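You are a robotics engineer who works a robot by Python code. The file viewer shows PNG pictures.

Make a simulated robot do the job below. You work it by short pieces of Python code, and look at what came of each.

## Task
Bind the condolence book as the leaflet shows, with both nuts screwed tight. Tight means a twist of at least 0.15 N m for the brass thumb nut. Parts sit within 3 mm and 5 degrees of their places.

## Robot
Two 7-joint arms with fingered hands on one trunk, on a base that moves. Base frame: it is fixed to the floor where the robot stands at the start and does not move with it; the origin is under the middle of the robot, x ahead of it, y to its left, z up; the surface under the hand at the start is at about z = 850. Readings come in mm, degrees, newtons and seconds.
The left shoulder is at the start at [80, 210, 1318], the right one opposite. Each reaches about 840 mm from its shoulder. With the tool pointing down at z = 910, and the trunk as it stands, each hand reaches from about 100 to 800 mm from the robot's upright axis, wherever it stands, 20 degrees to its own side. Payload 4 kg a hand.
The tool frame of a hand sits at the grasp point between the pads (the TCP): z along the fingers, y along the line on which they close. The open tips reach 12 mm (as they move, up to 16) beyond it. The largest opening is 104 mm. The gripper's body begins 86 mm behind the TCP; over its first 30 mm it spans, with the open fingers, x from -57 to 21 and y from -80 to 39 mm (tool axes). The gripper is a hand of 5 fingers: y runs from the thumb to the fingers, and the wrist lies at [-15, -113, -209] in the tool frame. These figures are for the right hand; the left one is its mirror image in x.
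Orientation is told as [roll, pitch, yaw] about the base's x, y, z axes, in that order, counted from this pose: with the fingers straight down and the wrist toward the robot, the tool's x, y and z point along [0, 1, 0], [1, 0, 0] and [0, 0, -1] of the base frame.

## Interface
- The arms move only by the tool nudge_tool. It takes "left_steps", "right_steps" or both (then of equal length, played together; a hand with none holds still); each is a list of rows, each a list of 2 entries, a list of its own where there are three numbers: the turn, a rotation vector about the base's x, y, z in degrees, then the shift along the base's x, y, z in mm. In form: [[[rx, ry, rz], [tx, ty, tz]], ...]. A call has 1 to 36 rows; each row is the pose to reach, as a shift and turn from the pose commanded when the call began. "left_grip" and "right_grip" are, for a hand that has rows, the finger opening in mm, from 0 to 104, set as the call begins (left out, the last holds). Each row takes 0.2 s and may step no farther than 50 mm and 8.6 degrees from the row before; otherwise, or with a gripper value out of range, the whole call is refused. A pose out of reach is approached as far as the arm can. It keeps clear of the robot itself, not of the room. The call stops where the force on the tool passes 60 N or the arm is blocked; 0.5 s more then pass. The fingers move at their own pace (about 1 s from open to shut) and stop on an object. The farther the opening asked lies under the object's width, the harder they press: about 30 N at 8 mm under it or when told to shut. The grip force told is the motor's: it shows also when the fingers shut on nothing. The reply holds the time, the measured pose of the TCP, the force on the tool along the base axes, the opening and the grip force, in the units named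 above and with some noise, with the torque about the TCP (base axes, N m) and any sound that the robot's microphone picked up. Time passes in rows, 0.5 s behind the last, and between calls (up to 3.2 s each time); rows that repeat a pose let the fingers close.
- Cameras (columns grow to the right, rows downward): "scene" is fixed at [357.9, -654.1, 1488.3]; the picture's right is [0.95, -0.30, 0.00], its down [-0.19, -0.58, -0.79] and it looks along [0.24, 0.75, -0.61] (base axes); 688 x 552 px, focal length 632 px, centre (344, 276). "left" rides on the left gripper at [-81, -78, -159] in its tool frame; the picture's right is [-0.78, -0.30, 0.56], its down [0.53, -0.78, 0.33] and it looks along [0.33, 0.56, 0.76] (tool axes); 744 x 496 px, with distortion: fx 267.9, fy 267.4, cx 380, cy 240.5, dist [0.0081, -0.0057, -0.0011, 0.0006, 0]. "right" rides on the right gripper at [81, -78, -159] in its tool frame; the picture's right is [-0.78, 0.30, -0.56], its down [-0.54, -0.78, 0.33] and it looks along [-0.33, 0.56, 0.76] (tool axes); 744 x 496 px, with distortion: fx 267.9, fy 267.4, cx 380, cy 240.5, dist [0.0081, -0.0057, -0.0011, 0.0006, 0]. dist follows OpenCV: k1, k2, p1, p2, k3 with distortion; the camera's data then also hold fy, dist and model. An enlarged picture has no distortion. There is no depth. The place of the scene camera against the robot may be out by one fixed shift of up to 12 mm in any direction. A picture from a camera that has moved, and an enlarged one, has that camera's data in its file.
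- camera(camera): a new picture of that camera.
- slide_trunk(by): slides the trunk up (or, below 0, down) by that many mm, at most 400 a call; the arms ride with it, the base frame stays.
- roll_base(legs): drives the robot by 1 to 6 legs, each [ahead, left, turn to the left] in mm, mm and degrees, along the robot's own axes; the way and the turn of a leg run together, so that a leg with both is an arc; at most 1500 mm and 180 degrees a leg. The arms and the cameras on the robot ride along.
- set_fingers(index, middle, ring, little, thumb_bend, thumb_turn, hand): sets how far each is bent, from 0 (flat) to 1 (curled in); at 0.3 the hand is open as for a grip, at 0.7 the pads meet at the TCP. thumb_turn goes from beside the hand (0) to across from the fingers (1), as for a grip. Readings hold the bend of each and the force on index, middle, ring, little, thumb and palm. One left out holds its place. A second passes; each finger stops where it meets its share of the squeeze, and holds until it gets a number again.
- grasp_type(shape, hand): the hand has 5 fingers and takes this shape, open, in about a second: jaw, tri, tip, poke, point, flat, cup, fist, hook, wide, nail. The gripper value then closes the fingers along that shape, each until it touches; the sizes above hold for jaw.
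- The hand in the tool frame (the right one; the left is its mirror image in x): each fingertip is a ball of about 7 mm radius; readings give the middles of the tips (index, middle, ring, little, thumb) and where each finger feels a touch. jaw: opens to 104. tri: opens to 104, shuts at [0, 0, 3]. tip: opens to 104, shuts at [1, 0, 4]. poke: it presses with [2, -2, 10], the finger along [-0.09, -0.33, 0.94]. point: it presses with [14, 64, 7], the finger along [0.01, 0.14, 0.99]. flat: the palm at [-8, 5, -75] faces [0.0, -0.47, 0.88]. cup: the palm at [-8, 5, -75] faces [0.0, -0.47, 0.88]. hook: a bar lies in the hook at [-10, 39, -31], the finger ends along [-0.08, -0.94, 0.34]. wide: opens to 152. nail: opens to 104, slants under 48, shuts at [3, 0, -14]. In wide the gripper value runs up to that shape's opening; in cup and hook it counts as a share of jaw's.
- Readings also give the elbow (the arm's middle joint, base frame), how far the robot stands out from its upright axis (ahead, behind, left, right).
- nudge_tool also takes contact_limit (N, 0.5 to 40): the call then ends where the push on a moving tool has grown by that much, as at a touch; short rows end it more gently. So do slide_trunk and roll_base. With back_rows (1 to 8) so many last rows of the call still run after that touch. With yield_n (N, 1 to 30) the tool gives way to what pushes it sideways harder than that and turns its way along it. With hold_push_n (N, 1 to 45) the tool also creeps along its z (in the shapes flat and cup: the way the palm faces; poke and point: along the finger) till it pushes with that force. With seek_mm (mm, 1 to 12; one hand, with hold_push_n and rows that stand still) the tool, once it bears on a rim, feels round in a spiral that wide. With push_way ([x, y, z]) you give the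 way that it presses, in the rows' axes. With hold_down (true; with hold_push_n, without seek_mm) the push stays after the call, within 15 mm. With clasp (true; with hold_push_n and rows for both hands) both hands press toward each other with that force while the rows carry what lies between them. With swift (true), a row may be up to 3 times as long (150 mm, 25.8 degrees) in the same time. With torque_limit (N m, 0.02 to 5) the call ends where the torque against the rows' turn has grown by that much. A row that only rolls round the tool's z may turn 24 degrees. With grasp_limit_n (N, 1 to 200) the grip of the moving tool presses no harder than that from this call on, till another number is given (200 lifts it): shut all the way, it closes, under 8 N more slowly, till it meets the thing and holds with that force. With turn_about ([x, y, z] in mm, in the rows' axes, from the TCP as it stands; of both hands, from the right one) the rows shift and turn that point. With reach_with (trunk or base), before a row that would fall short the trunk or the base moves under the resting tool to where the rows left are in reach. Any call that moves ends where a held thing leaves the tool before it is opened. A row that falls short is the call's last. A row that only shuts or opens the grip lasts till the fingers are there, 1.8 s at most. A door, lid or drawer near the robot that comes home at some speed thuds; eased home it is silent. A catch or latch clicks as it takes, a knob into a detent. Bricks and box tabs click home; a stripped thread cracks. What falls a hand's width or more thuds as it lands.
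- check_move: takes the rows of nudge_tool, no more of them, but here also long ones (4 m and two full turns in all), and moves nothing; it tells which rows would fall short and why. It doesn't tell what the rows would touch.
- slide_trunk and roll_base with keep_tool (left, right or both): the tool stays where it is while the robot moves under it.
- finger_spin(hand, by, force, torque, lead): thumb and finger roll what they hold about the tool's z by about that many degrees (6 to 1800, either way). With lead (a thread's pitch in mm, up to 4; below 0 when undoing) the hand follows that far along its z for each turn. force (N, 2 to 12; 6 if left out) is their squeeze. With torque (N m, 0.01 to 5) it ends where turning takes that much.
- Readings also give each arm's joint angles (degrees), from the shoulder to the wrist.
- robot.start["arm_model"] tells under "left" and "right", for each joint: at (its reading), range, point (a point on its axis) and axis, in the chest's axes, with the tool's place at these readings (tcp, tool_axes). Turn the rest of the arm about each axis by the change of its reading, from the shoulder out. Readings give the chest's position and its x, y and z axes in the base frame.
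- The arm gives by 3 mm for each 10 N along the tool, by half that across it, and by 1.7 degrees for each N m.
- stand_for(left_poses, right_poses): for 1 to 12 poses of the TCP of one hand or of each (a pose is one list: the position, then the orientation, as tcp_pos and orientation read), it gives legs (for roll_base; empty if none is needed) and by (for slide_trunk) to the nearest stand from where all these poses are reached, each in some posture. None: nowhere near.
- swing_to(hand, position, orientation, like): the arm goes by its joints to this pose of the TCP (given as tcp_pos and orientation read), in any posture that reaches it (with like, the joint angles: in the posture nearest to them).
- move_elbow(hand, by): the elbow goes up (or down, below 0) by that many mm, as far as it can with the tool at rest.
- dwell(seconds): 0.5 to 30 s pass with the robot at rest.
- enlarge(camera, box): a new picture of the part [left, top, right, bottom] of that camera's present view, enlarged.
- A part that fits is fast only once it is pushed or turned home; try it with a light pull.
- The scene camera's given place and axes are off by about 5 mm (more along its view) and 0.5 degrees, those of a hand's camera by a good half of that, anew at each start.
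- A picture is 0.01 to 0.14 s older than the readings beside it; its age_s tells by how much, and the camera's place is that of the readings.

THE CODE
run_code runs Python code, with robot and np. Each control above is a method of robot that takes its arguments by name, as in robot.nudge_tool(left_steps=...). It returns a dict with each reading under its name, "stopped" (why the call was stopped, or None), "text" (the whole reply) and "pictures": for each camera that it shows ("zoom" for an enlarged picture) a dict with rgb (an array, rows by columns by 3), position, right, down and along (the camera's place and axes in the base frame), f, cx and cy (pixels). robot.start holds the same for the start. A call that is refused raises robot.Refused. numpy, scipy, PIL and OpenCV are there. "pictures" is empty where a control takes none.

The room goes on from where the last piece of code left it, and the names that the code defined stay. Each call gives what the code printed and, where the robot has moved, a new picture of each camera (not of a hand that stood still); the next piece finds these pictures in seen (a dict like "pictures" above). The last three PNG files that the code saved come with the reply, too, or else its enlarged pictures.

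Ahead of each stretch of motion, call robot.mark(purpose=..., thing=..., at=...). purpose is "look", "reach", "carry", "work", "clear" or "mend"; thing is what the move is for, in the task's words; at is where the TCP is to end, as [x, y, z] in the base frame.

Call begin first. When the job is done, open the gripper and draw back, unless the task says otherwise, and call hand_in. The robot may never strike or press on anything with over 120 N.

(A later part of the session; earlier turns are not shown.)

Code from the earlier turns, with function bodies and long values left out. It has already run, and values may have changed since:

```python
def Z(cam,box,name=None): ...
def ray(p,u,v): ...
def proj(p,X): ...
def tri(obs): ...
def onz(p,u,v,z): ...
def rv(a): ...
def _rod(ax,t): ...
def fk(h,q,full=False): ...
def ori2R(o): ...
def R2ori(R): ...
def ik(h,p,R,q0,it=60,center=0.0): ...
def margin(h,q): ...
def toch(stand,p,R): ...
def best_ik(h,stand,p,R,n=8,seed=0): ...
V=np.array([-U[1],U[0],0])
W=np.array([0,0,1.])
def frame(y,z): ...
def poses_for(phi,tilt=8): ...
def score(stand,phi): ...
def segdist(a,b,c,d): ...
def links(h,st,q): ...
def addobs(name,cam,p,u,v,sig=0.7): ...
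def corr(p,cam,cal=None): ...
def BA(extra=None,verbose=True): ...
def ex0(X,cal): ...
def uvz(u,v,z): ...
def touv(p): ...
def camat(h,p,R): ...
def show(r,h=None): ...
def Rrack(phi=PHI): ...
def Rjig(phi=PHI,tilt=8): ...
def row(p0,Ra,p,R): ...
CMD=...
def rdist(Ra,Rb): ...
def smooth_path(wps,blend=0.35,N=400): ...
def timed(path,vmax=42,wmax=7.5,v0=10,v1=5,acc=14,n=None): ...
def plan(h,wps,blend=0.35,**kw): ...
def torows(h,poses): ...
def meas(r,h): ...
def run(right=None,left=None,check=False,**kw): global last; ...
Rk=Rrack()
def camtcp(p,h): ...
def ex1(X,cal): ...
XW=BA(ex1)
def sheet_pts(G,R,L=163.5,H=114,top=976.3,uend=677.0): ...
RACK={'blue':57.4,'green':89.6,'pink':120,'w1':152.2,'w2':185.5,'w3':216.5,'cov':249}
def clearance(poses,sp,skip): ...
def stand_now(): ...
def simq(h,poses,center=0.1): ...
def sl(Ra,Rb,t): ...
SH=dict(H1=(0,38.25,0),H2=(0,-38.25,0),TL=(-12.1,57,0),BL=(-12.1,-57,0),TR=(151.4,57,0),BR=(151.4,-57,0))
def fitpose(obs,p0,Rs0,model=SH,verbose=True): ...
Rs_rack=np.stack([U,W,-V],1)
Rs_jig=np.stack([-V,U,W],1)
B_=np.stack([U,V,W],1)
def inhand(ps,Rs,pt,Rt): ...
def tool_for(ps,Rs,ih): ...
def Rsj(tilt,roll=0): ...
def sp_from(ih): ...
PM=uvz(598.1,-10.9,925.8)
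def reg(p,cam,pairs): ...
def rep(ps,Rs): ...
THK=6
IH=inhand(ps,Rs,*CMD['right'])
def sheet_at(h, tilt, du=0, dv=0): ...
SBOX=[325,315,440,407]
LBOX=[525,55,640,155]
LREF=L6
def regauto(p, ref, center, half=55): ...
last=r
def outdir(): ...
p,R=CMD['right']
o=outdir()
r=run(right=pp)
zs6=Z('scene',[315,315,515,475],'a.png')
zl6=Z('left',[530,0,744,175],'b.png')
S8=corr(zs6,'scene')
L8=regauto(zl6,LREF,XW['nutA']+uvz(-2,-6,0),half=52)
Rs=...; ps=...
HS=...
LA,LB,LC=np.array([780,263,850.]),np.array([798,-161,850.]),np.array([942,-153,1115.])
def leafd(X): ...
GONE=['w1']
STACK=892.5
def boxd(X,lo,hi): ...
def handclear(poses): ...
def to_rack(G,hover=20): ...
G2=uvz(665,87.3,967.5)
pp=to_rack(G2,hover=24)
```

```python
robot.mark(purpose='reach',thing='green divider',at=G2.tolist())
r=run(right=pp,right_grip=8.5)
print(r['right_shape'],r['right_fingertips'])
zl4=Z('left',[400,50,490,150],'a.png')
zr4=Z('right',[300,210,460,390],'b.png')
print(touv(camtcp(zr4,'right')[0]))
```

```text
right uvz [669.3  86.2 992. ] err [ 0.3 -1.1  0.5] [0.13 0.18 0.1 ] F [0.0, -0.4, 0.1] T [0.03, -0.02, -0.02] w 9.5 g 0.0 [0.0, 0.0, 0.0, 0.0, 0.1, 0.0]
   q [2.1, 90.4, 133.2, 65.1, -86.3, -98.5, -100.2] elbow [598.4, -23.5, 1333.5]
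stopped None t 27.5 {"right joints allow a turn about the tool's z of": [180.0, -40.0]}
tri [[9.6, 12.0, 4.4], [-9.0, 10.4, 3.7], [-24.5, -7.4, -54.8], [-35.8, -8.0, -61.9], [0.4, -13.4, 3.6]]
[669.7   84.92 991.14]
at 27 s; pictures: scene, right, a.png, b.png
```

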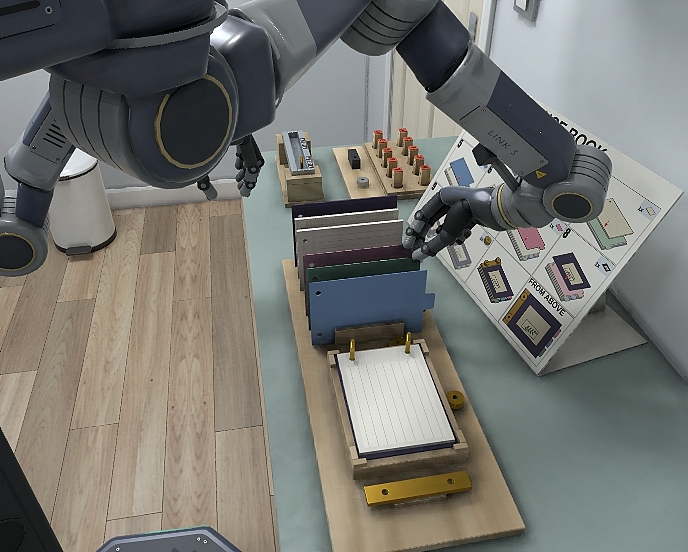

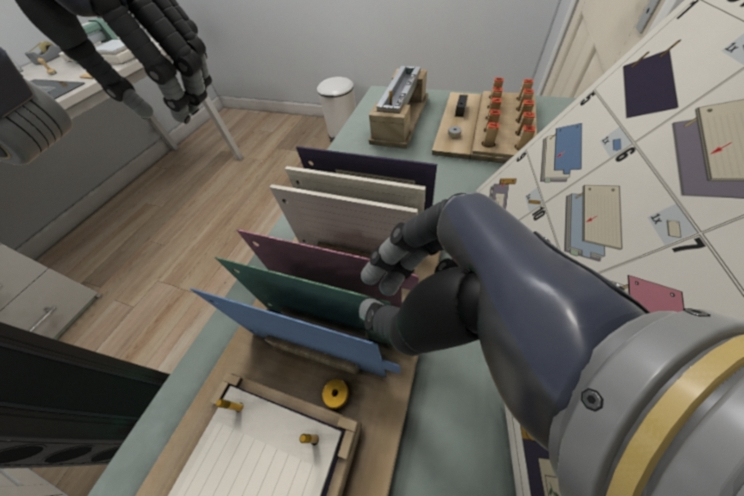

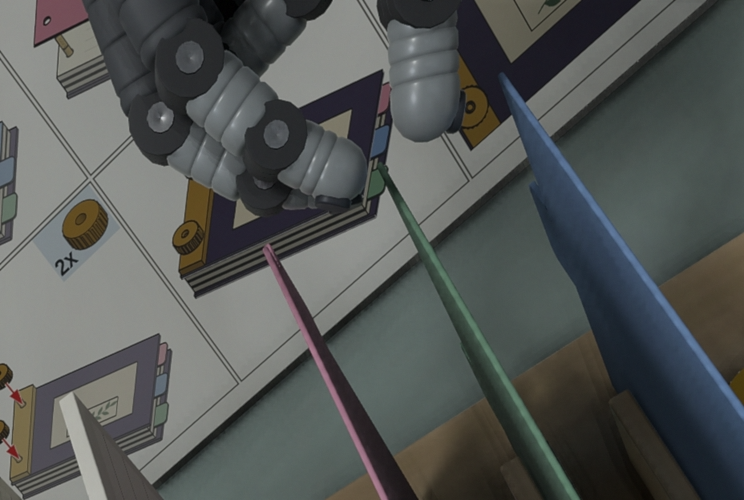

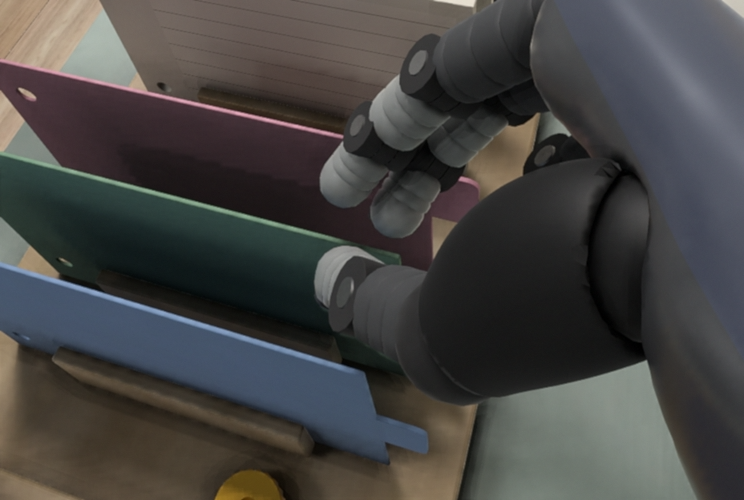

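```python
pp=[(G2+uvz(3,0.3,18),Rk),(G2+uvz(2,0.2,12),Rk),(G2+uvz(1,0,7),Rk),(G2+uvz(0.3,-0.3,3),Rk),(G2+uvz(0,-0.5,0),Rk)]
r=run(right=pp,contact_limit=8)
print(r['right_fingertips'])
zl4=Z('left',[400,60,490,160],'a.png')
zr4=Z('right',[300,210,460,390],'b.png')
print(touv(camtcp(zr4,'right')[0]))
```

```text
right uvz [665.3  84.1 969.1] err [ 0.3 -2.7  1.6] [ 0.11  0.09 -0.1 ] F [1.0, -1.3, 0.7] T [0.03, 0.0, -0.09] w 9.1 g 0.0 [0.0, 2.3, 0.1, 0.0, 0.0, 0.0]
   q [1.5, 86.4, 131.6, 63.6, -82.5, -98.5, -100.9] elbow [596.9, -22.8, 1311.6]
stopped None t 29.0 {'right_touch': [None, [-4.5, 36.4, -12.4], None, None, None], "right joints allow a turn about the tool's z of": [180.0, -40.0]}
[[9.6, 12.0, 4.4], [-9.0, 10.0, 4.8], [-24.5, -7.4, -54.8], [-35.8, -8.0, -61.9], [0.4, -13.4, 3.6]]
[666.23  84.59 966.64]
at 29 s; pictures: scene, right, a.png, b.png
```

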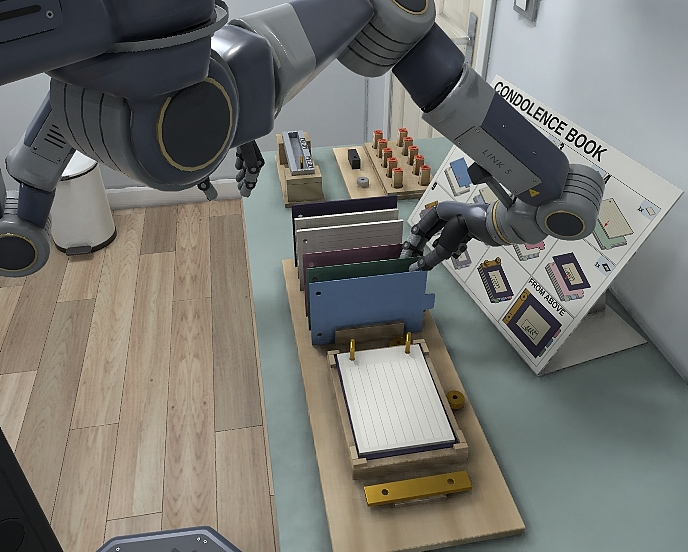

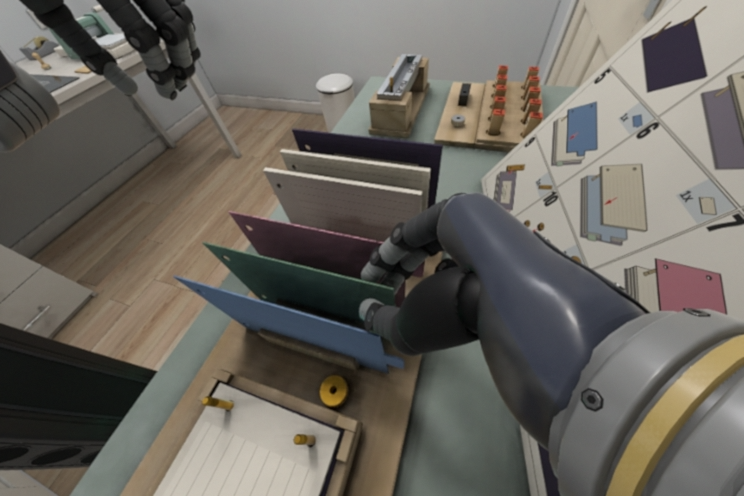

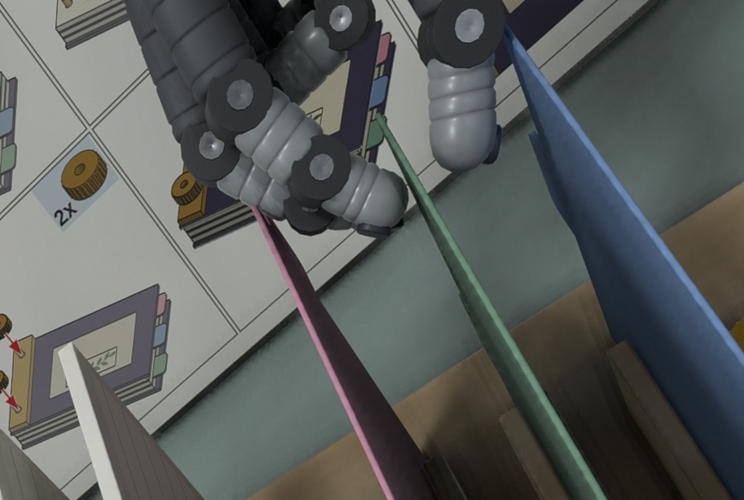

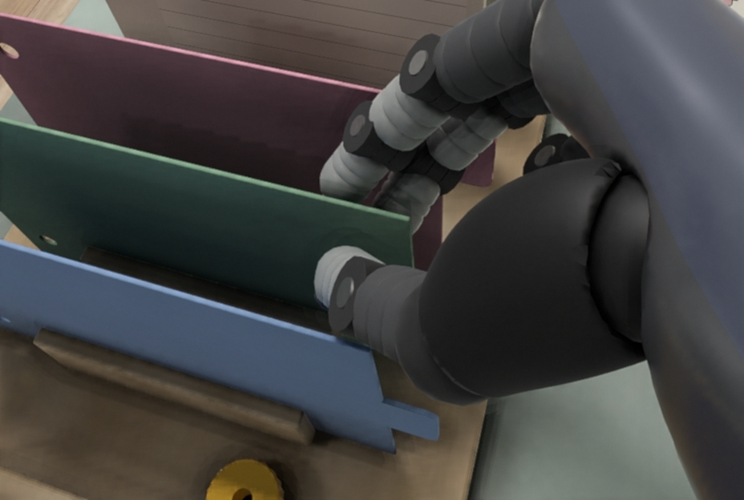

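```python
Gc=CMD['right'][0]+V*0.7
r=run(right=[(Gc,Rk)]*2,right_grip=0)
print(r['right_fingertips'])
zr4=Z('right',[190,200,460,390],'b.png')
```

```text
right uvz [664.3  87.4 968.8] err [-0.7 -0.1  1.3] [0.11 0.09 0.  ] F [0.2, 0.1, -0.2] T [0.05, -0.04, -0.05] w 0.0 g 30.2 [12.8, 15.6, 0.1, 0.0, 27.7, 0.0]
   q [1.3, 86.4, 131.7, 63.7, -82.5, -98.5, -100.9] elbow [601.2, -22.5, 1315.8]
stopped None t 30.1 {'right_touch': [[7.1, -0.6, 3.7], [-8.5, 0.4, 2.8], None, None, [0.3, -1.0, 2.4]], "right joints allow a turn about the tool's z of": [180.0, -40.0]}
[[8.3, 3.4, 3.5], [-9.3, 4.2, 3.0], [-25.7, -7.5, -58.5], [-36.2, -7.5, -65.0], [0.4, -5.8, 2.2]]
at 30 s; pictures: scene, right, b.png
```

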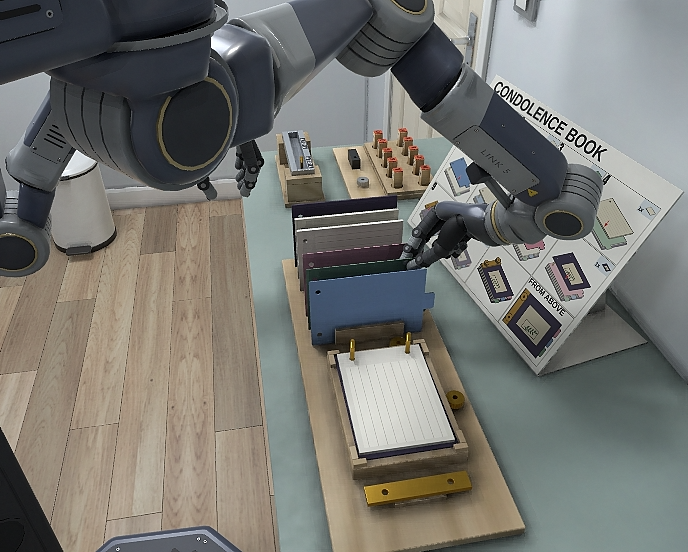

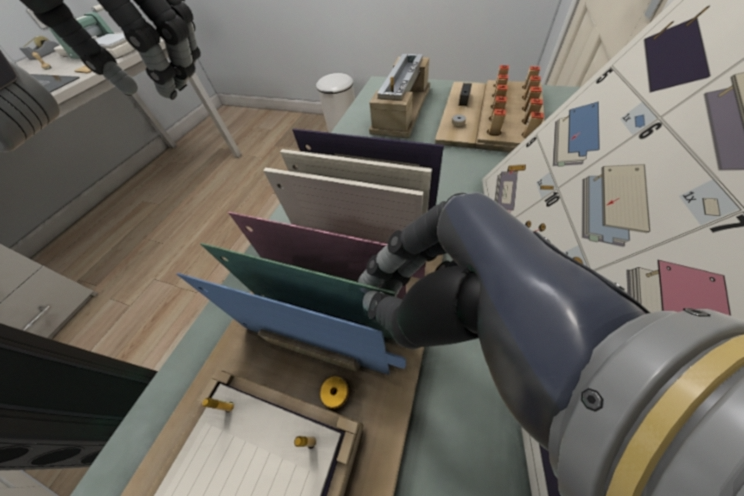

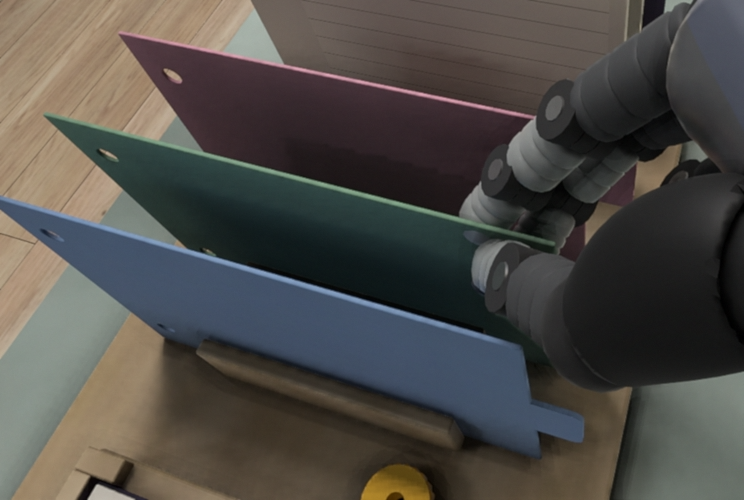

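```python
def carry(name,thk,face_dv,hover=20,tilt=5,droop_in=0.0,lift=138,hu=525.7,hz=919.0,go=True):
    global IH,THK
    THK=thk;G=CMD['right'][0]
    ps=uvz(hu,touv(G)[1]+face_dv,hz);Rs=Rs_rack
    Rd=rv(V*np.radians(-droop_in));ps=G+Rd@(ps-G);Rs=Rd@Rs
    IH=inhand(ps,Rs,*CMD['right'])
    pt,Rt=tool_for(*sheet_at(THK+hover,tilt),IH);v=touv(G)[1]
    wps=[(G+W*60,Rk),(G+W*(lift+8),Rk),(uvz(660,v+(touv(pt)[1]-v)*0.47,1108),sl(Rk,Rt,0.45)),(pt+uvz(3,19,62),sl(Rk,Rt,0.9)),(pt+W*20,Rt),(pt,Rt)]
    pp=plan('right',wps,blend=0.7,v0=8,acc=10,wmax=7.8)
    cl=clearance(pp,sp_from(IH),GONE+[name]);print('sheet clr',cl);print('hand clr',np.min(handclear(pp)[3:],axis=0))
    return pp
pp=carry('green',2,-1.9,droop_in=0.7)
c=run(right=pp,check=True)
if 'every row' in c['text']:
    robot.mark(purpose='carry',thing='green divider',at=(pp[-1][0]-W*32).tolist())
    r=run(right=pp);GONE.append('green')
    zs6=Z('scene',[325,300,440,392],'a.png');zl6=Z('left',[525,45,650,150],'b.png');zs7=Z('scene',[335,360,495,488],'c.png')
```

```text
sheet clr [(28, 873, 514), (28, 894, 514), (28, 925, 514), (28, 964, 514), (33, 1004, 512), (29, 1006, 504), (38, 1006, 498), (52, 1007, 494), (65, 1009, 490), (77, 1013, 488), (88, 1018, 487), (95, 1021, 488), (96, 1019, 490), (93, 1016, 493), (87, 1013, 497), (80, 1011, 502), (73, 1009, 508), (66, 1007, 516), (59, 1005, 524), (49, 995, 532), (48, 972, 538), (53, 953, 541), (54, 944, 541)]
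hand clr [ 79  24 117]
23 rows every row is in reach
right fingertips at the last pose, as now bent (base frame): [[624.0, -228.0, 955.0], [612.0, -240.0, 956.0], [641.0, -296.0, 971.0], [637.0, -308.0, 973.0], [619.0, -234.0, 965.0]]
right uvz [ 646.5 -150.9  960.4] err [-0.1 -1.2  2.4] [ 0.21  0.08 -0.  ] F [-0.2, -0.3, -0.1] T [-0.04, 0.01, 0.0] w 0.0 g 30.2 [13.5, 14.7, 0.0, 0.0, 28.2, 0.0]
   q [30.9, 74.7, 119.5, 61.5, -102.5, -105.6, -9.5] elbow [642.8, -164.5, 1250.6]
stopped None t 35.2 {'right_touch': [[8.6, 1.0, 3.8], [-8.3, 0.1, 2.3], None, None, [0.3, -1.0, 1.8]], "right joints allow a turn about the tool's z of": [50.0, -80.0]}
at 35 s; pictures: scene, right, a.png, b.png, c.png
```

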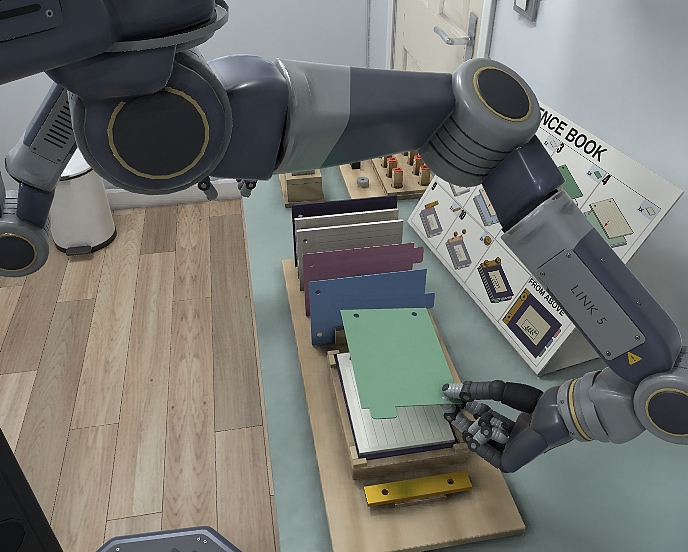

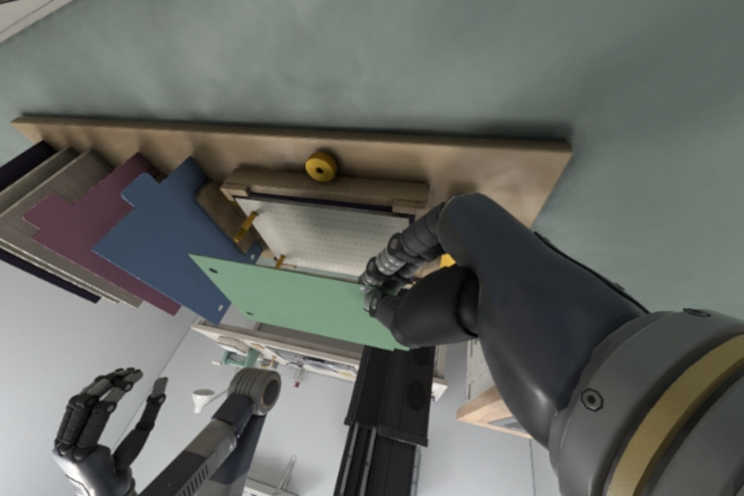

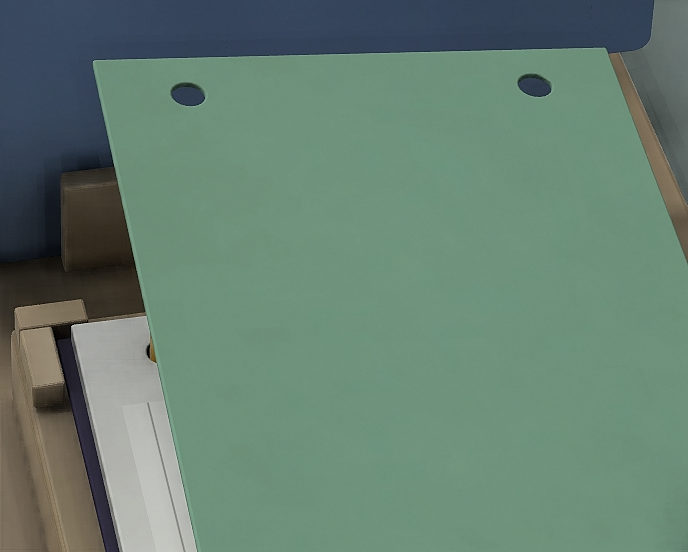

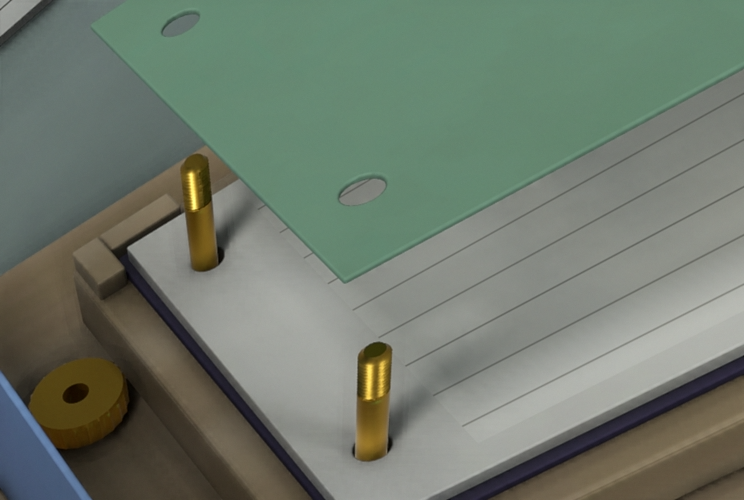

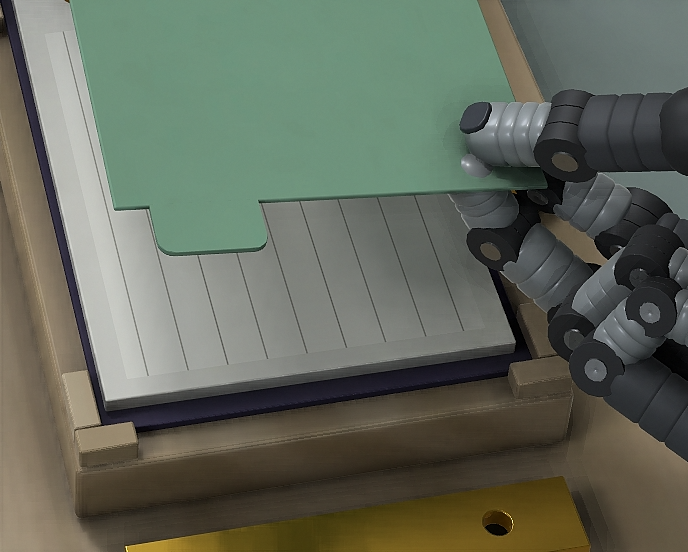

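```python
def LREG(z): return regauto(z,LREF,XW['nutA']+uvz(-2,-6,0),half=52)
L7=LREG(zl6);S7=corr(zs6,'scene');S8=corr(zs7,'scene')
print(proj(L7,[XW['p1top'],XW['p2top']]))
obs=[(None,S7,'H2',188,94),(None,S7,'H1',534.5,85),(None,S7,'BL',93.5,60.5),(None,S7,'TL',605.5,47.5),
(None,L7,'H2',362.5,189.5),(None,L7,'BL',345,278),(None,L7,'H1',181,23.5),(None,L7,'TL',91,26),(None,S8,'BR',113,207)]
ps,Rs=fitpose(obs,*sheet_at(22,5));rep(ps,Rs)
IH=inhand(ps,Rs,*CMD['right'])
for tl,rl in ((5,0),(3,0)):
    t1=tool_for(*sheet_at(THK+4,tl),IH);print(touv(t1[0]),R2ori(t1[1]),'tool y',t1[1][:,1]@B_,simq('right',[t1]),handclear([t1]))
```

```text
autoreg 0.0 0.1 ncc 0.995
[[375.64 351.5 ]
 [195.06 161.85]]
resid ['-H2[0.7, -0.6]', '-H1[0.5, 0.1]', '-BL[0.5, -2.1]', '-TL[-1.1, -0.6]', '-H2[1.1, 0.5]', '-BL[-0.7, 1.5]', '-H1[1.5, 0.3]', '-TL[1.3, -0.2]', '-BR[3.4, 0.1]']
holes mid [603.19 -11.86 963.93] rel posts [ 5.09 -0.96 38.13] rot vs flat (u,v,z) [ 0.68  5.31 -1.8 ]
H1 bottom rel post tip [ 4.74 -2.3  32.51]
H2 bottom rel post tip [ 5.16  0.29 39.72]
[ 646.1  -146.78  943.69] [-23.72  78.07 -70.31] tool y [ 0.1  -0.18 -0.98] [([24, 75, 118, 67, -99, -99, -10], 0, [639.0, -132.0, 1249.0])] [(187, 16, 132)]
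[ 646.1  -147.15  938.94] [-18.51  79.81 -65.2 ] tool y [ 0.1  -0.15 -0.98] [([26, 74, 118, 65, -99, -100, -11], 0, [640.0, -140.0, 1245.0])] [(187, 10, 134)]
at 35 s; pictures: none, as the robot has not moved
```

```python
t1=tool_for(*sheet_at(THK+4,5),IH)
pp=plan('right',[t1],vmax=12,wmax=3,v0=6,v1=3,acc=5)
r=run(right=pp)
zs6=Z('scene',SBOX,'a.png');zl6=Z('left',LBOX,'b.png')
L7=LREG(zl6);S7=corr(zs6,'scene')
ps,Rs=sheet_at(THK+4,5)
print(proj(S7,[ps+Rs@SH[k] for k in ('H2','H1')]),proj(L7,[ps+Rs@SH[k] for k in ('H2','H1')]))
```

```text
right uvz [ 645.8 -148.   945.3] err [-0.3 -1.2  1.6] [-0.01  0.1   0.08] F [1.2, 0.9, -0.1] T [-0.06, -0.01, 0.04] w 0.0 g 29.6 [13.7, 14.2, 0.0, 0.1, 27.8, 0.1]
   q [25.5, 76.4, 119.4, 67.8, -101.5, -98.0, -10.7] elbow [643.0, -134.8, 1255.9]
stopped None t 36.5 {'right_touch': [[9.5, -0.6, 3.7], [-8.1, 0.0, 3.1], None, None, [0.3, -1.4, 3.1]], "right joints allow a turn about the tool's z of": [60.0, -90.0]}
autoreg 0.1 -0.0 ncc 0.989
[[162.68 130.13]
 [501.76  89.03]] [[401.11 298.74]
 [209.69  98.78]]
at 36 s; pictures: scene, right, a.png, b.png
```

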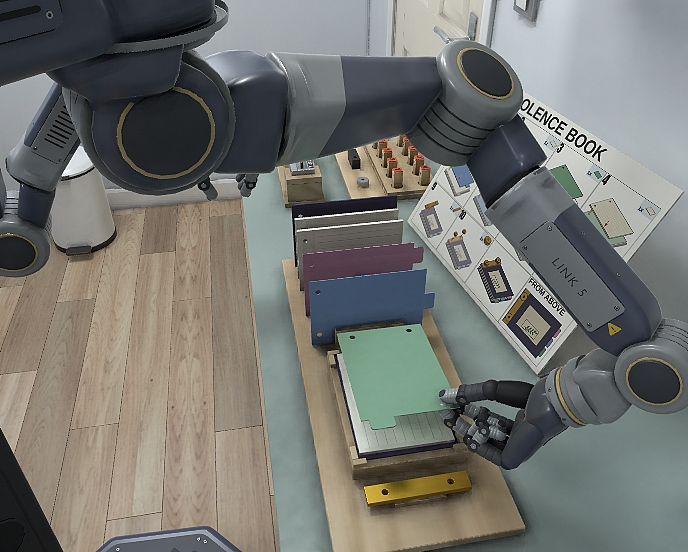

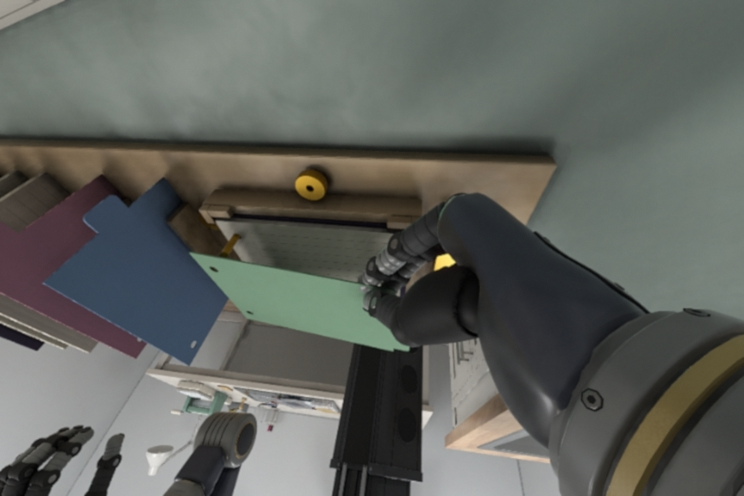

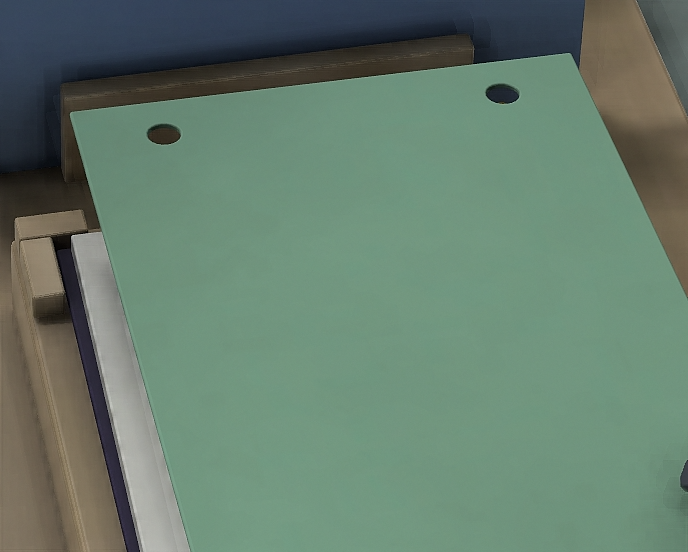

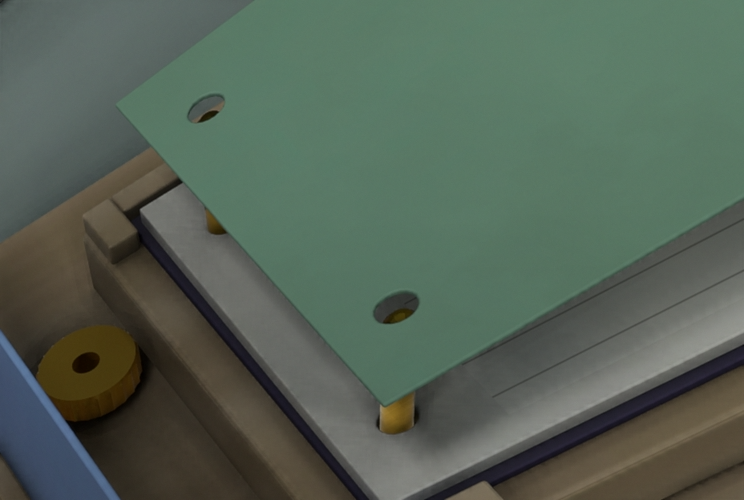

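```python
def holes_off(S7,L7,s2,s1,l2,l1):
    out=[]
    for a,b,k in [(s2,l2,'p1top'),(s1,l1,'p2top')]:
        X,e=tri([(S7,*a),(L7,*b)]);out.append(X);print(k,touv(X-XW[k]),e)
    return out
def refine_IH(X2,X1):
    global IH
    p,R=CMD['right'];Rs=R@IH[1]
    b=(X1-X2)/np.linalg.norm(X1-X2);ax=np.cross(Rs[:,1],b);Rs=rv(ax)@Rs
    IH=inhand((X1+X2)/2,Rs,p,R);print('axis fix deg',np.degrees(ax)@B_)
def thread(steps,limit=4):
    pp=[tool_for(*sheet_at(h,t),IH) for h,t in steps]
    print([touv(p).round(1).tolist() for p,R in pp],handclear(pp[-1:]))
    r=run(right=pp,contact_limit=limit)
    if r['stopped']:
        import re
        k=int(re.search(r'row (\d+)',r['stopped']).group(1));CMD['right']=pp[max(0,k-2)]
    return r
X2,X1=holes_off(S7,L7,(163.5,134),(502.5,93.5),(396.5,307),(206.5,108.5))
refine_IH(X2,X1)
r=thread([(3,5),(0,5),(-3,5),(-7,6),(-12,7.7),(-17,9.5),(-21,11)])
zs6=Z('scene',[325,315,505,459],'a.png');zl6=Z('left',LBOX,'b.png')
```

```text
p1top [0.35 0.89 4.1 ] [0.12, 0.12]
p2top [0.44 0.74 3.63] [0.19, 0.19]
axis fix deg [-0.    0.26  0.06]
[[645.5, -147.6, 943.0], [645.5, -147.6, 940.0], [645.5, -147.6, 937.0], [645.5, -147.3, 935.4], [645.5, -146.8, 934.4], [645.5, -146.0, 933.7], [645.5, -145.3, 933.2]] [(187, 8, 120)]
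right uvz [ 646.3 -146.2  934.6] err [ 0.8 -0.9  1.4] [ 0.2  -0.17  0.1 ] F [0.5, -0.9, -1.1] T [0.0, 0.01, 0.0] w 0.0 g 29.9 [13.6, 14.2, 0.0, 0.1, 27.7, 0.1]
   q [21.8, 75.8, 118.0, 69.7, -100.7, -94.9, -7.2] elbow [635.7, -111.9, 1250.9]
stopped None t 38.3 {'right_touch': [[8.2, -0.5, 3.9], [-7.9, 0.7, 2.4], None, None, [0.3, -0.3, 2.7]], "right joints allow a turn about the tool's z of": [60.0, -100.0]}
at 38 s; pictures: scene, right, a.png, b.png
```

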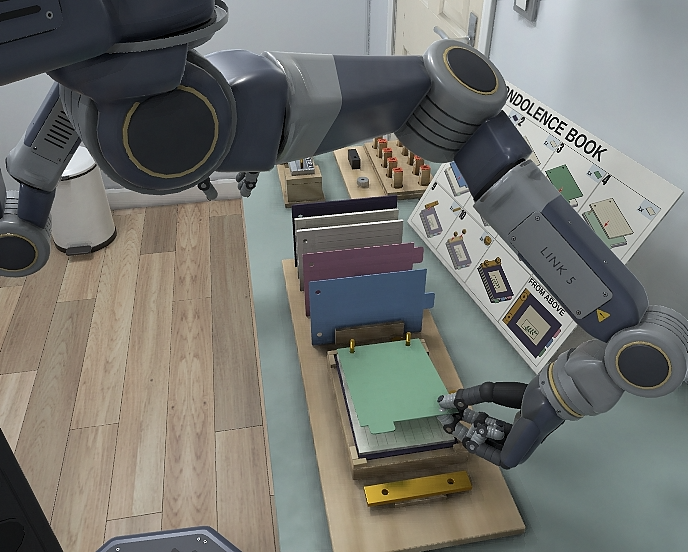

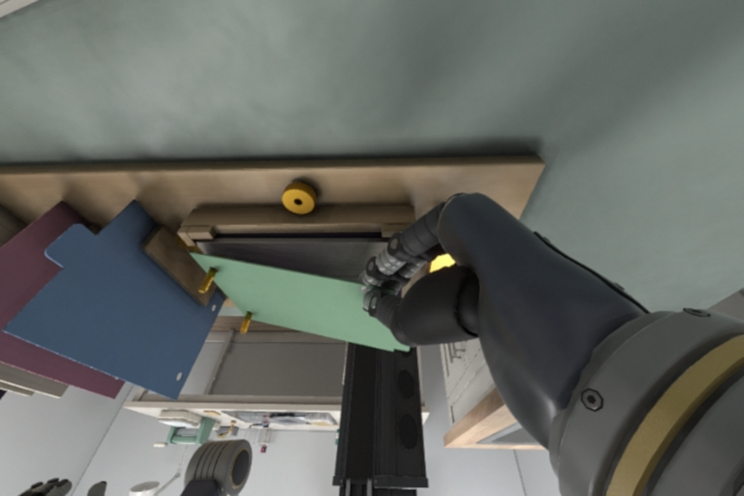

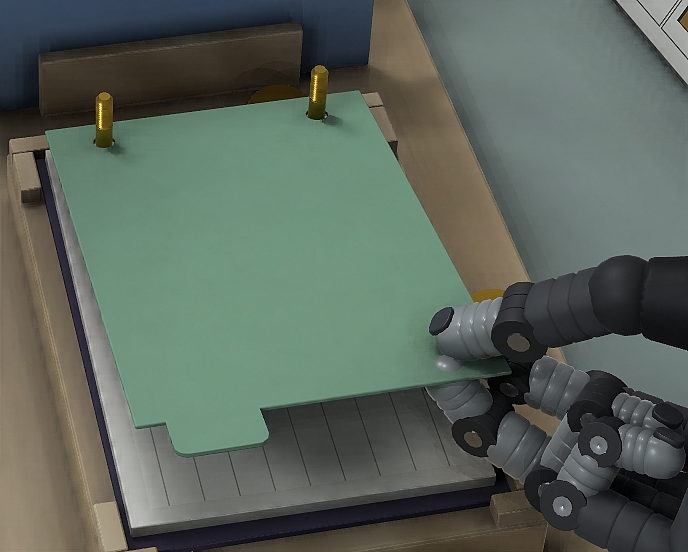

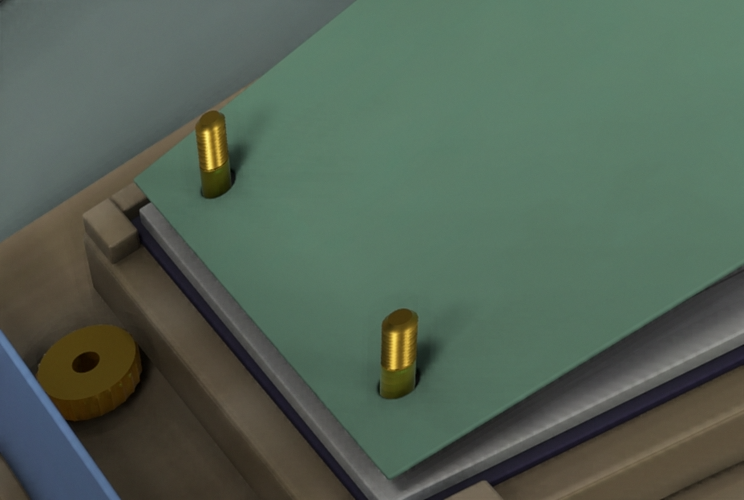

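```python
def release(name,thumb=0.6):
    global last
    p,R=CMD['right'];o=outdir()
    robot.mark(purpose='clear',thing=name,at=(p+o*34+W*8).tolist())
    r=robot.set_fingers(thumb_bend=thumb,hand='right');last=r
    print(r['right_fingertips'],r['right_finger forces'],r['right_contact_force'],r['stopped'])
    pp=[(p+o*4+W*1.5,R),(p+o*10+W*2.5,R),(p+o*17+W*3,R),(p+o*25+W*4,R),(p+o*34+W*8,R)]
    return run(right=pp)
r=release('green divider',0.61)
zs6=Z('scene',[315,315,515,475],'a.png')
zl6=Z('left',[530,0,744,175],'b.png')
zl4=Z('left',[335,90,475,260],'c.png')
```

```text
[[9.3, 4.2, 3.4], [-9.4, 3.4, 3.8], [-24.4, -4.3, -66.5], [-37.5, -5.3, -71.5], [-0.5, -19.2, 1.6]] [0.1, 0.0, 0.0, 0.1, 0.0, 0.0] [0.3, -0.2, -0.4] None
right uvz [ 672.2 -165.5  943. ] err [-0.3  0.4  1.8] [ 0.1  -0.19  0.2 ] F [0.0, 1.2, -0.1] T [-0.02, -0.02, -0.03] w 9.7 g 0.0 [0.0, 0.0, 0.0, 0.0, 0.1, 0.0]
   q [27.5, 75.8, 115.8, 61.6, -102.4, -97.4, -4.5] elbow [642.8, -144.1, 1252.6]
stopped None t 40.9 {"right joints allow a turn about the tool's z of": [50.0, -100.0]}
at 41 s; pictures: scene, right, a.png, b.png, c.png
```

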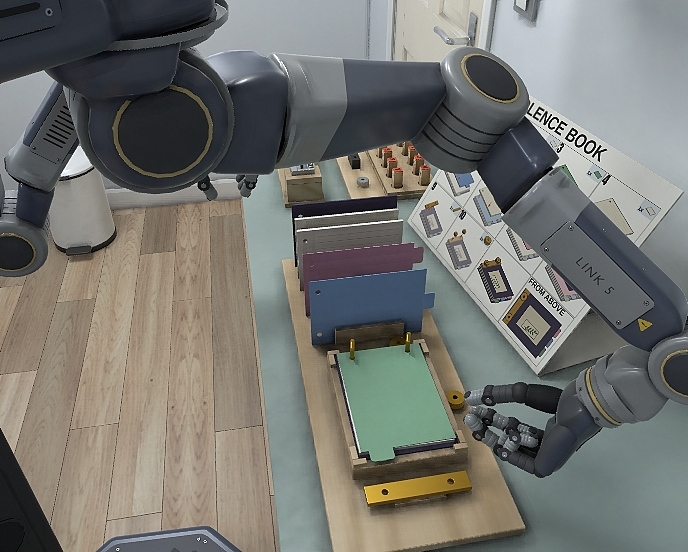

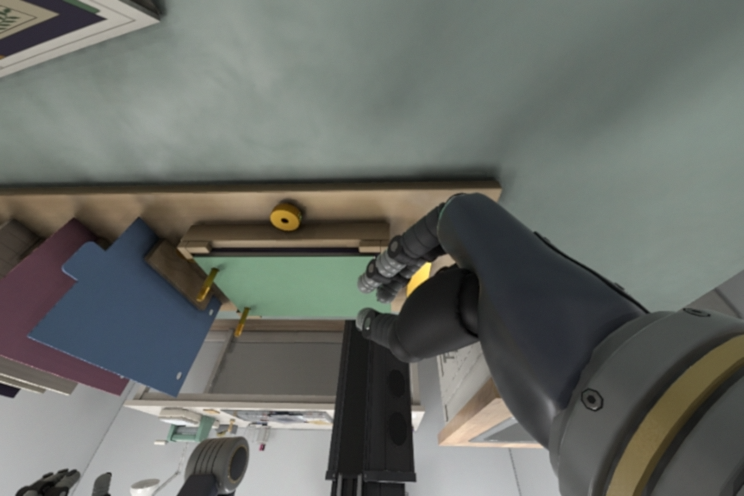

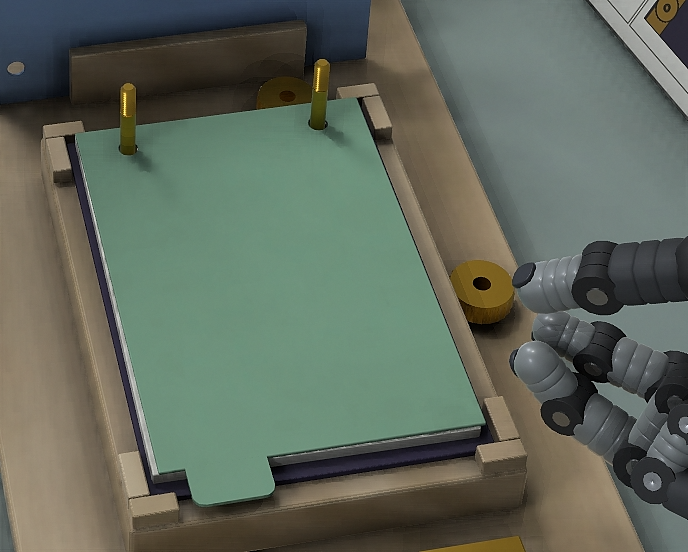

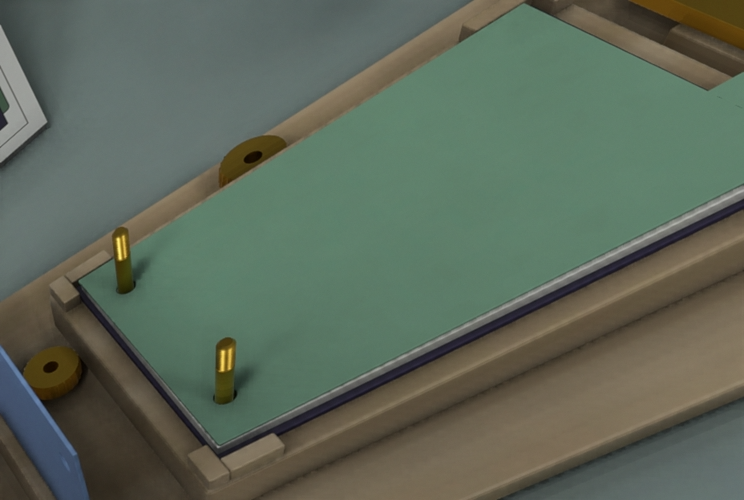

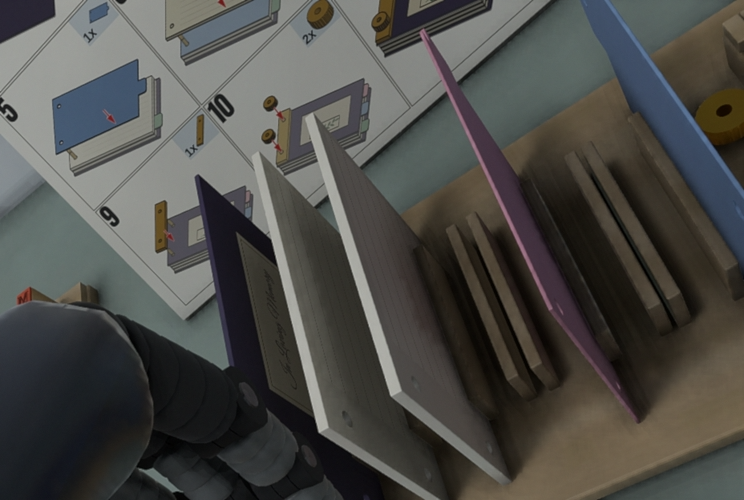

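```python
STACK=894.2
Lq=reg(zl4,'left',[('covTR',197,175),('w3TR',256,153)])
print('w2TR',touv(onz(Lq,310,114,976.3)),'w2TL',touv(onz(Lq,397,393,976.3)),'pinkTR',touv(onz(Lq,422,30,976)),'w3TL',touv(onz(Lq,323,429,976.3)))
G3=uvz(665,182,967.3)
pp=to_rack(G3+V*3.5,hover=25)
print(handclear(pp))
c=run(right=pp,check=True)
if 'every row' in c['text']:
    robot.mark(purpose='reach',thing='second block of pages',at=G3.tolist())
    r=run(right=pp,right_grip=14)
    print(r['right_fingertips'])
    zl4=Z('left',[350,85,440,185],'a.png');zr4=Z('right',[300,210,460,390],'b.png')
```

```text
reg left [[0.4, -1.3], [0.7, -0.7]]
w2TR [675.97 183.81 976.3 ] w2TL [511.81 183.44 976.3 ] pinkTR [677.54 122.31 976.  ] w3TL [513.   216.53 976.3 ]
[(208, 36, 134), (202, 53, 136), (184, 63, 131), (162, 69, 127), (140, 75, 128), (119, 82, 119), (97, 83, 116), (77, 79, 113), (60, 80, 106), (47, 85, 102), (32, 93, 97), (29, 106, 92), (36, 122, 89), (30, 136, 86), (33, 144, 83), (34, 144, 78), (23, 138, 70), (11, 124, 63), (5, 113, 58)]
19 rows every row is in reach
right fingertips at the last pose, as now bent (base frame): [[679.0, 97.0, 996.0], [693.0, 97.0, 985.0], [748.0, 81.0, 1028.0], [761.0, 78.0, 1024.0], [684.0, 75.0, 991.0]]
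right uvz [669.6 185.3 993.3] err [ 0.6 -0.2  1. ] [-0.26  0.34  0.3 ] F [-0.3, 0.4, -0.7] T [0.01, 0.02, 0.03] w 12.5 g 0.1 [0.0, 0.0, 0.0, 0.1, 0.0, 0.0]
   q [-5.6, 87.0, 130.2, 53.3, -76.5, -95.0, -85.1] elbow [570.9, 7.8, 1318.7]
stopped None t 45.1 {"right joints allow a turn about the tool's z of": [150.0, -40.0]}
[[8.8, 13.5, 4.4], [-8.8, 13.8, 4.0], [-25.2, -7.0, -55.6], [-34.9, -8.1, -61.2], [0.2, -14.3, 2.4]]
at 45 s; pictures: scene, right, a.png, b.png
```

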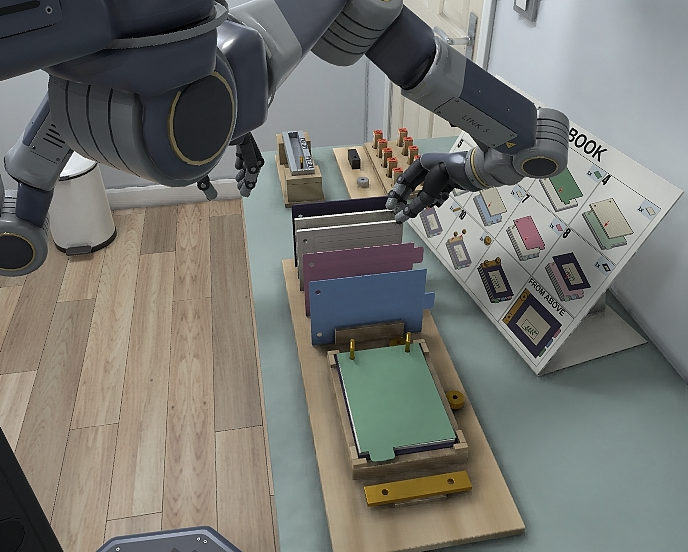

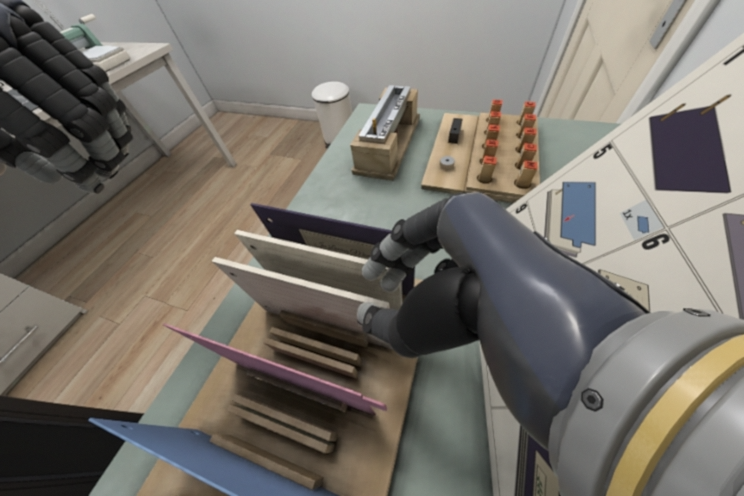

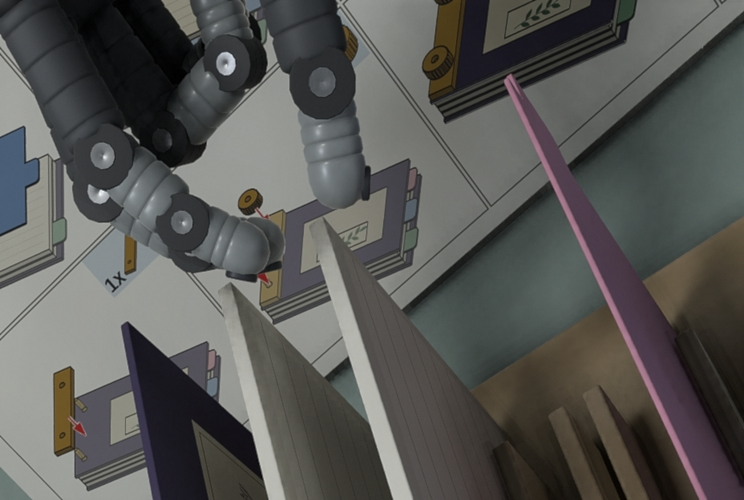

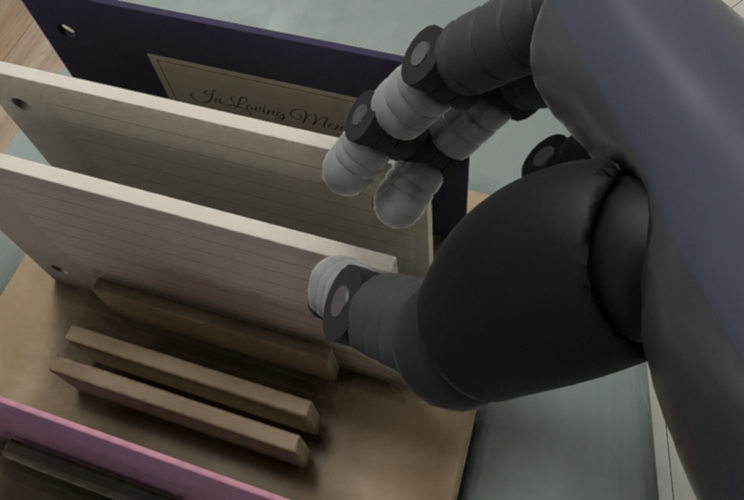

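```python
Lq=reg(zl4,'left',[('covTR',125,322),('w3TR',226,285)])
Rq=reg(zr4,'right',[(uvz(676,183.7,976.3),395,263)])
def tcp_from_joints(Lq,Rq,lI,rI,lT,rT,tips):
    R=CMD['right'][1];oI=np.array([16.3,25.2+(tips[0][1]-15.8)*0.8,-8.5]);oT=np.array([8.2,-25.9+(tips[4][1]+16)*0.85,-15.7])
    a,e1=tri([(Lq,*lI),(Rq,*rI)]);b,e2=tri([(Lq,*lT),(Rq,*rT)])
    print('tcp est',touv(a-R@oI),touv(b-R@oT),e1,e2,'cmd',touv(CMD['right'][0]));return (a-R@oI+b-R@oT)/2
te=tcp_from_joints(Lq,Rq,(183,222),(359,114),(321,81),(340,298),last['right_fingertips'])
dv=te-CMD['right'][0];print(touv(dv))
dv=np.clip(touv(dv),-2,2)*0.7;dv=uvz(*dv)
G3=uvz(664,180.4,967.3)-dv
pp=[(G3+uvz(3,2.5,19),Rk),(G3+uvz(2,1.5,13),Rk),(G3+uvz(1,0.7,7),Rk),(G3+uvz(0.3,0.2,3),Rk),(G3,Rk)]
r=run(right=pp,contact_limit=8)
print(r['right_fingertips'])
zl4=Z('left',[350,85,440,185],'a.png');zr4=Z('right',[300,210,460,390],'b.png')
```

```text
reg left [[-1.3, -1.3], [-0.6, 0.1]]
reg right [[4.3, -0.0]]
tcp est [668.33 183.76 993.53] [668.97 184.21 993.56] [0.49, 0.49] [0.67, 0.67] cmd [669.  185.5 992.3]
[-0.35 -1.51  1.24]
right uvz [667.8 184.4 986. ] err [ 3.6  3.  19.6] [ 0.32  0.16 -0.1 ] F [0.6, -0.6, 2.5] T [0.03, -0.03, -0.06] w 12.6 g 0.0 [0.0, 2.4, 0.0, 0.1, 0.1, 0.0]
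   q [-5.5, 85.9, 130.1, 53.1, -75.5, -94.8, -86.0] elbow [574.9, 5.7, 1309.7]
stopped stopped in row 3 (right hand): the force on the tool changed by as much as was asked; the commanded pose now lies on the row's line, as far along as the tool got t 46.4 {'right_touch': [None, [-12.5, 30.6, 1.0], None, None, None], "right joints allow a turn about the tool's z of": [160.0, -40.0], 'stopped in row 3 (right hand)': "the force on the tool changed by as much as was asked; the commanded pose now lies on the row's line, as far along as the tool got"}
[[8.8, 13.5, 4.4], [-8.8, 13.8, 4.0], [-25.2, -7.0, -55.6], [-34.9, -8.1, -61.2], [0.2, -14.3, 2.4]]
at 46 s; pictures: scene, right, a.png, b.png
```

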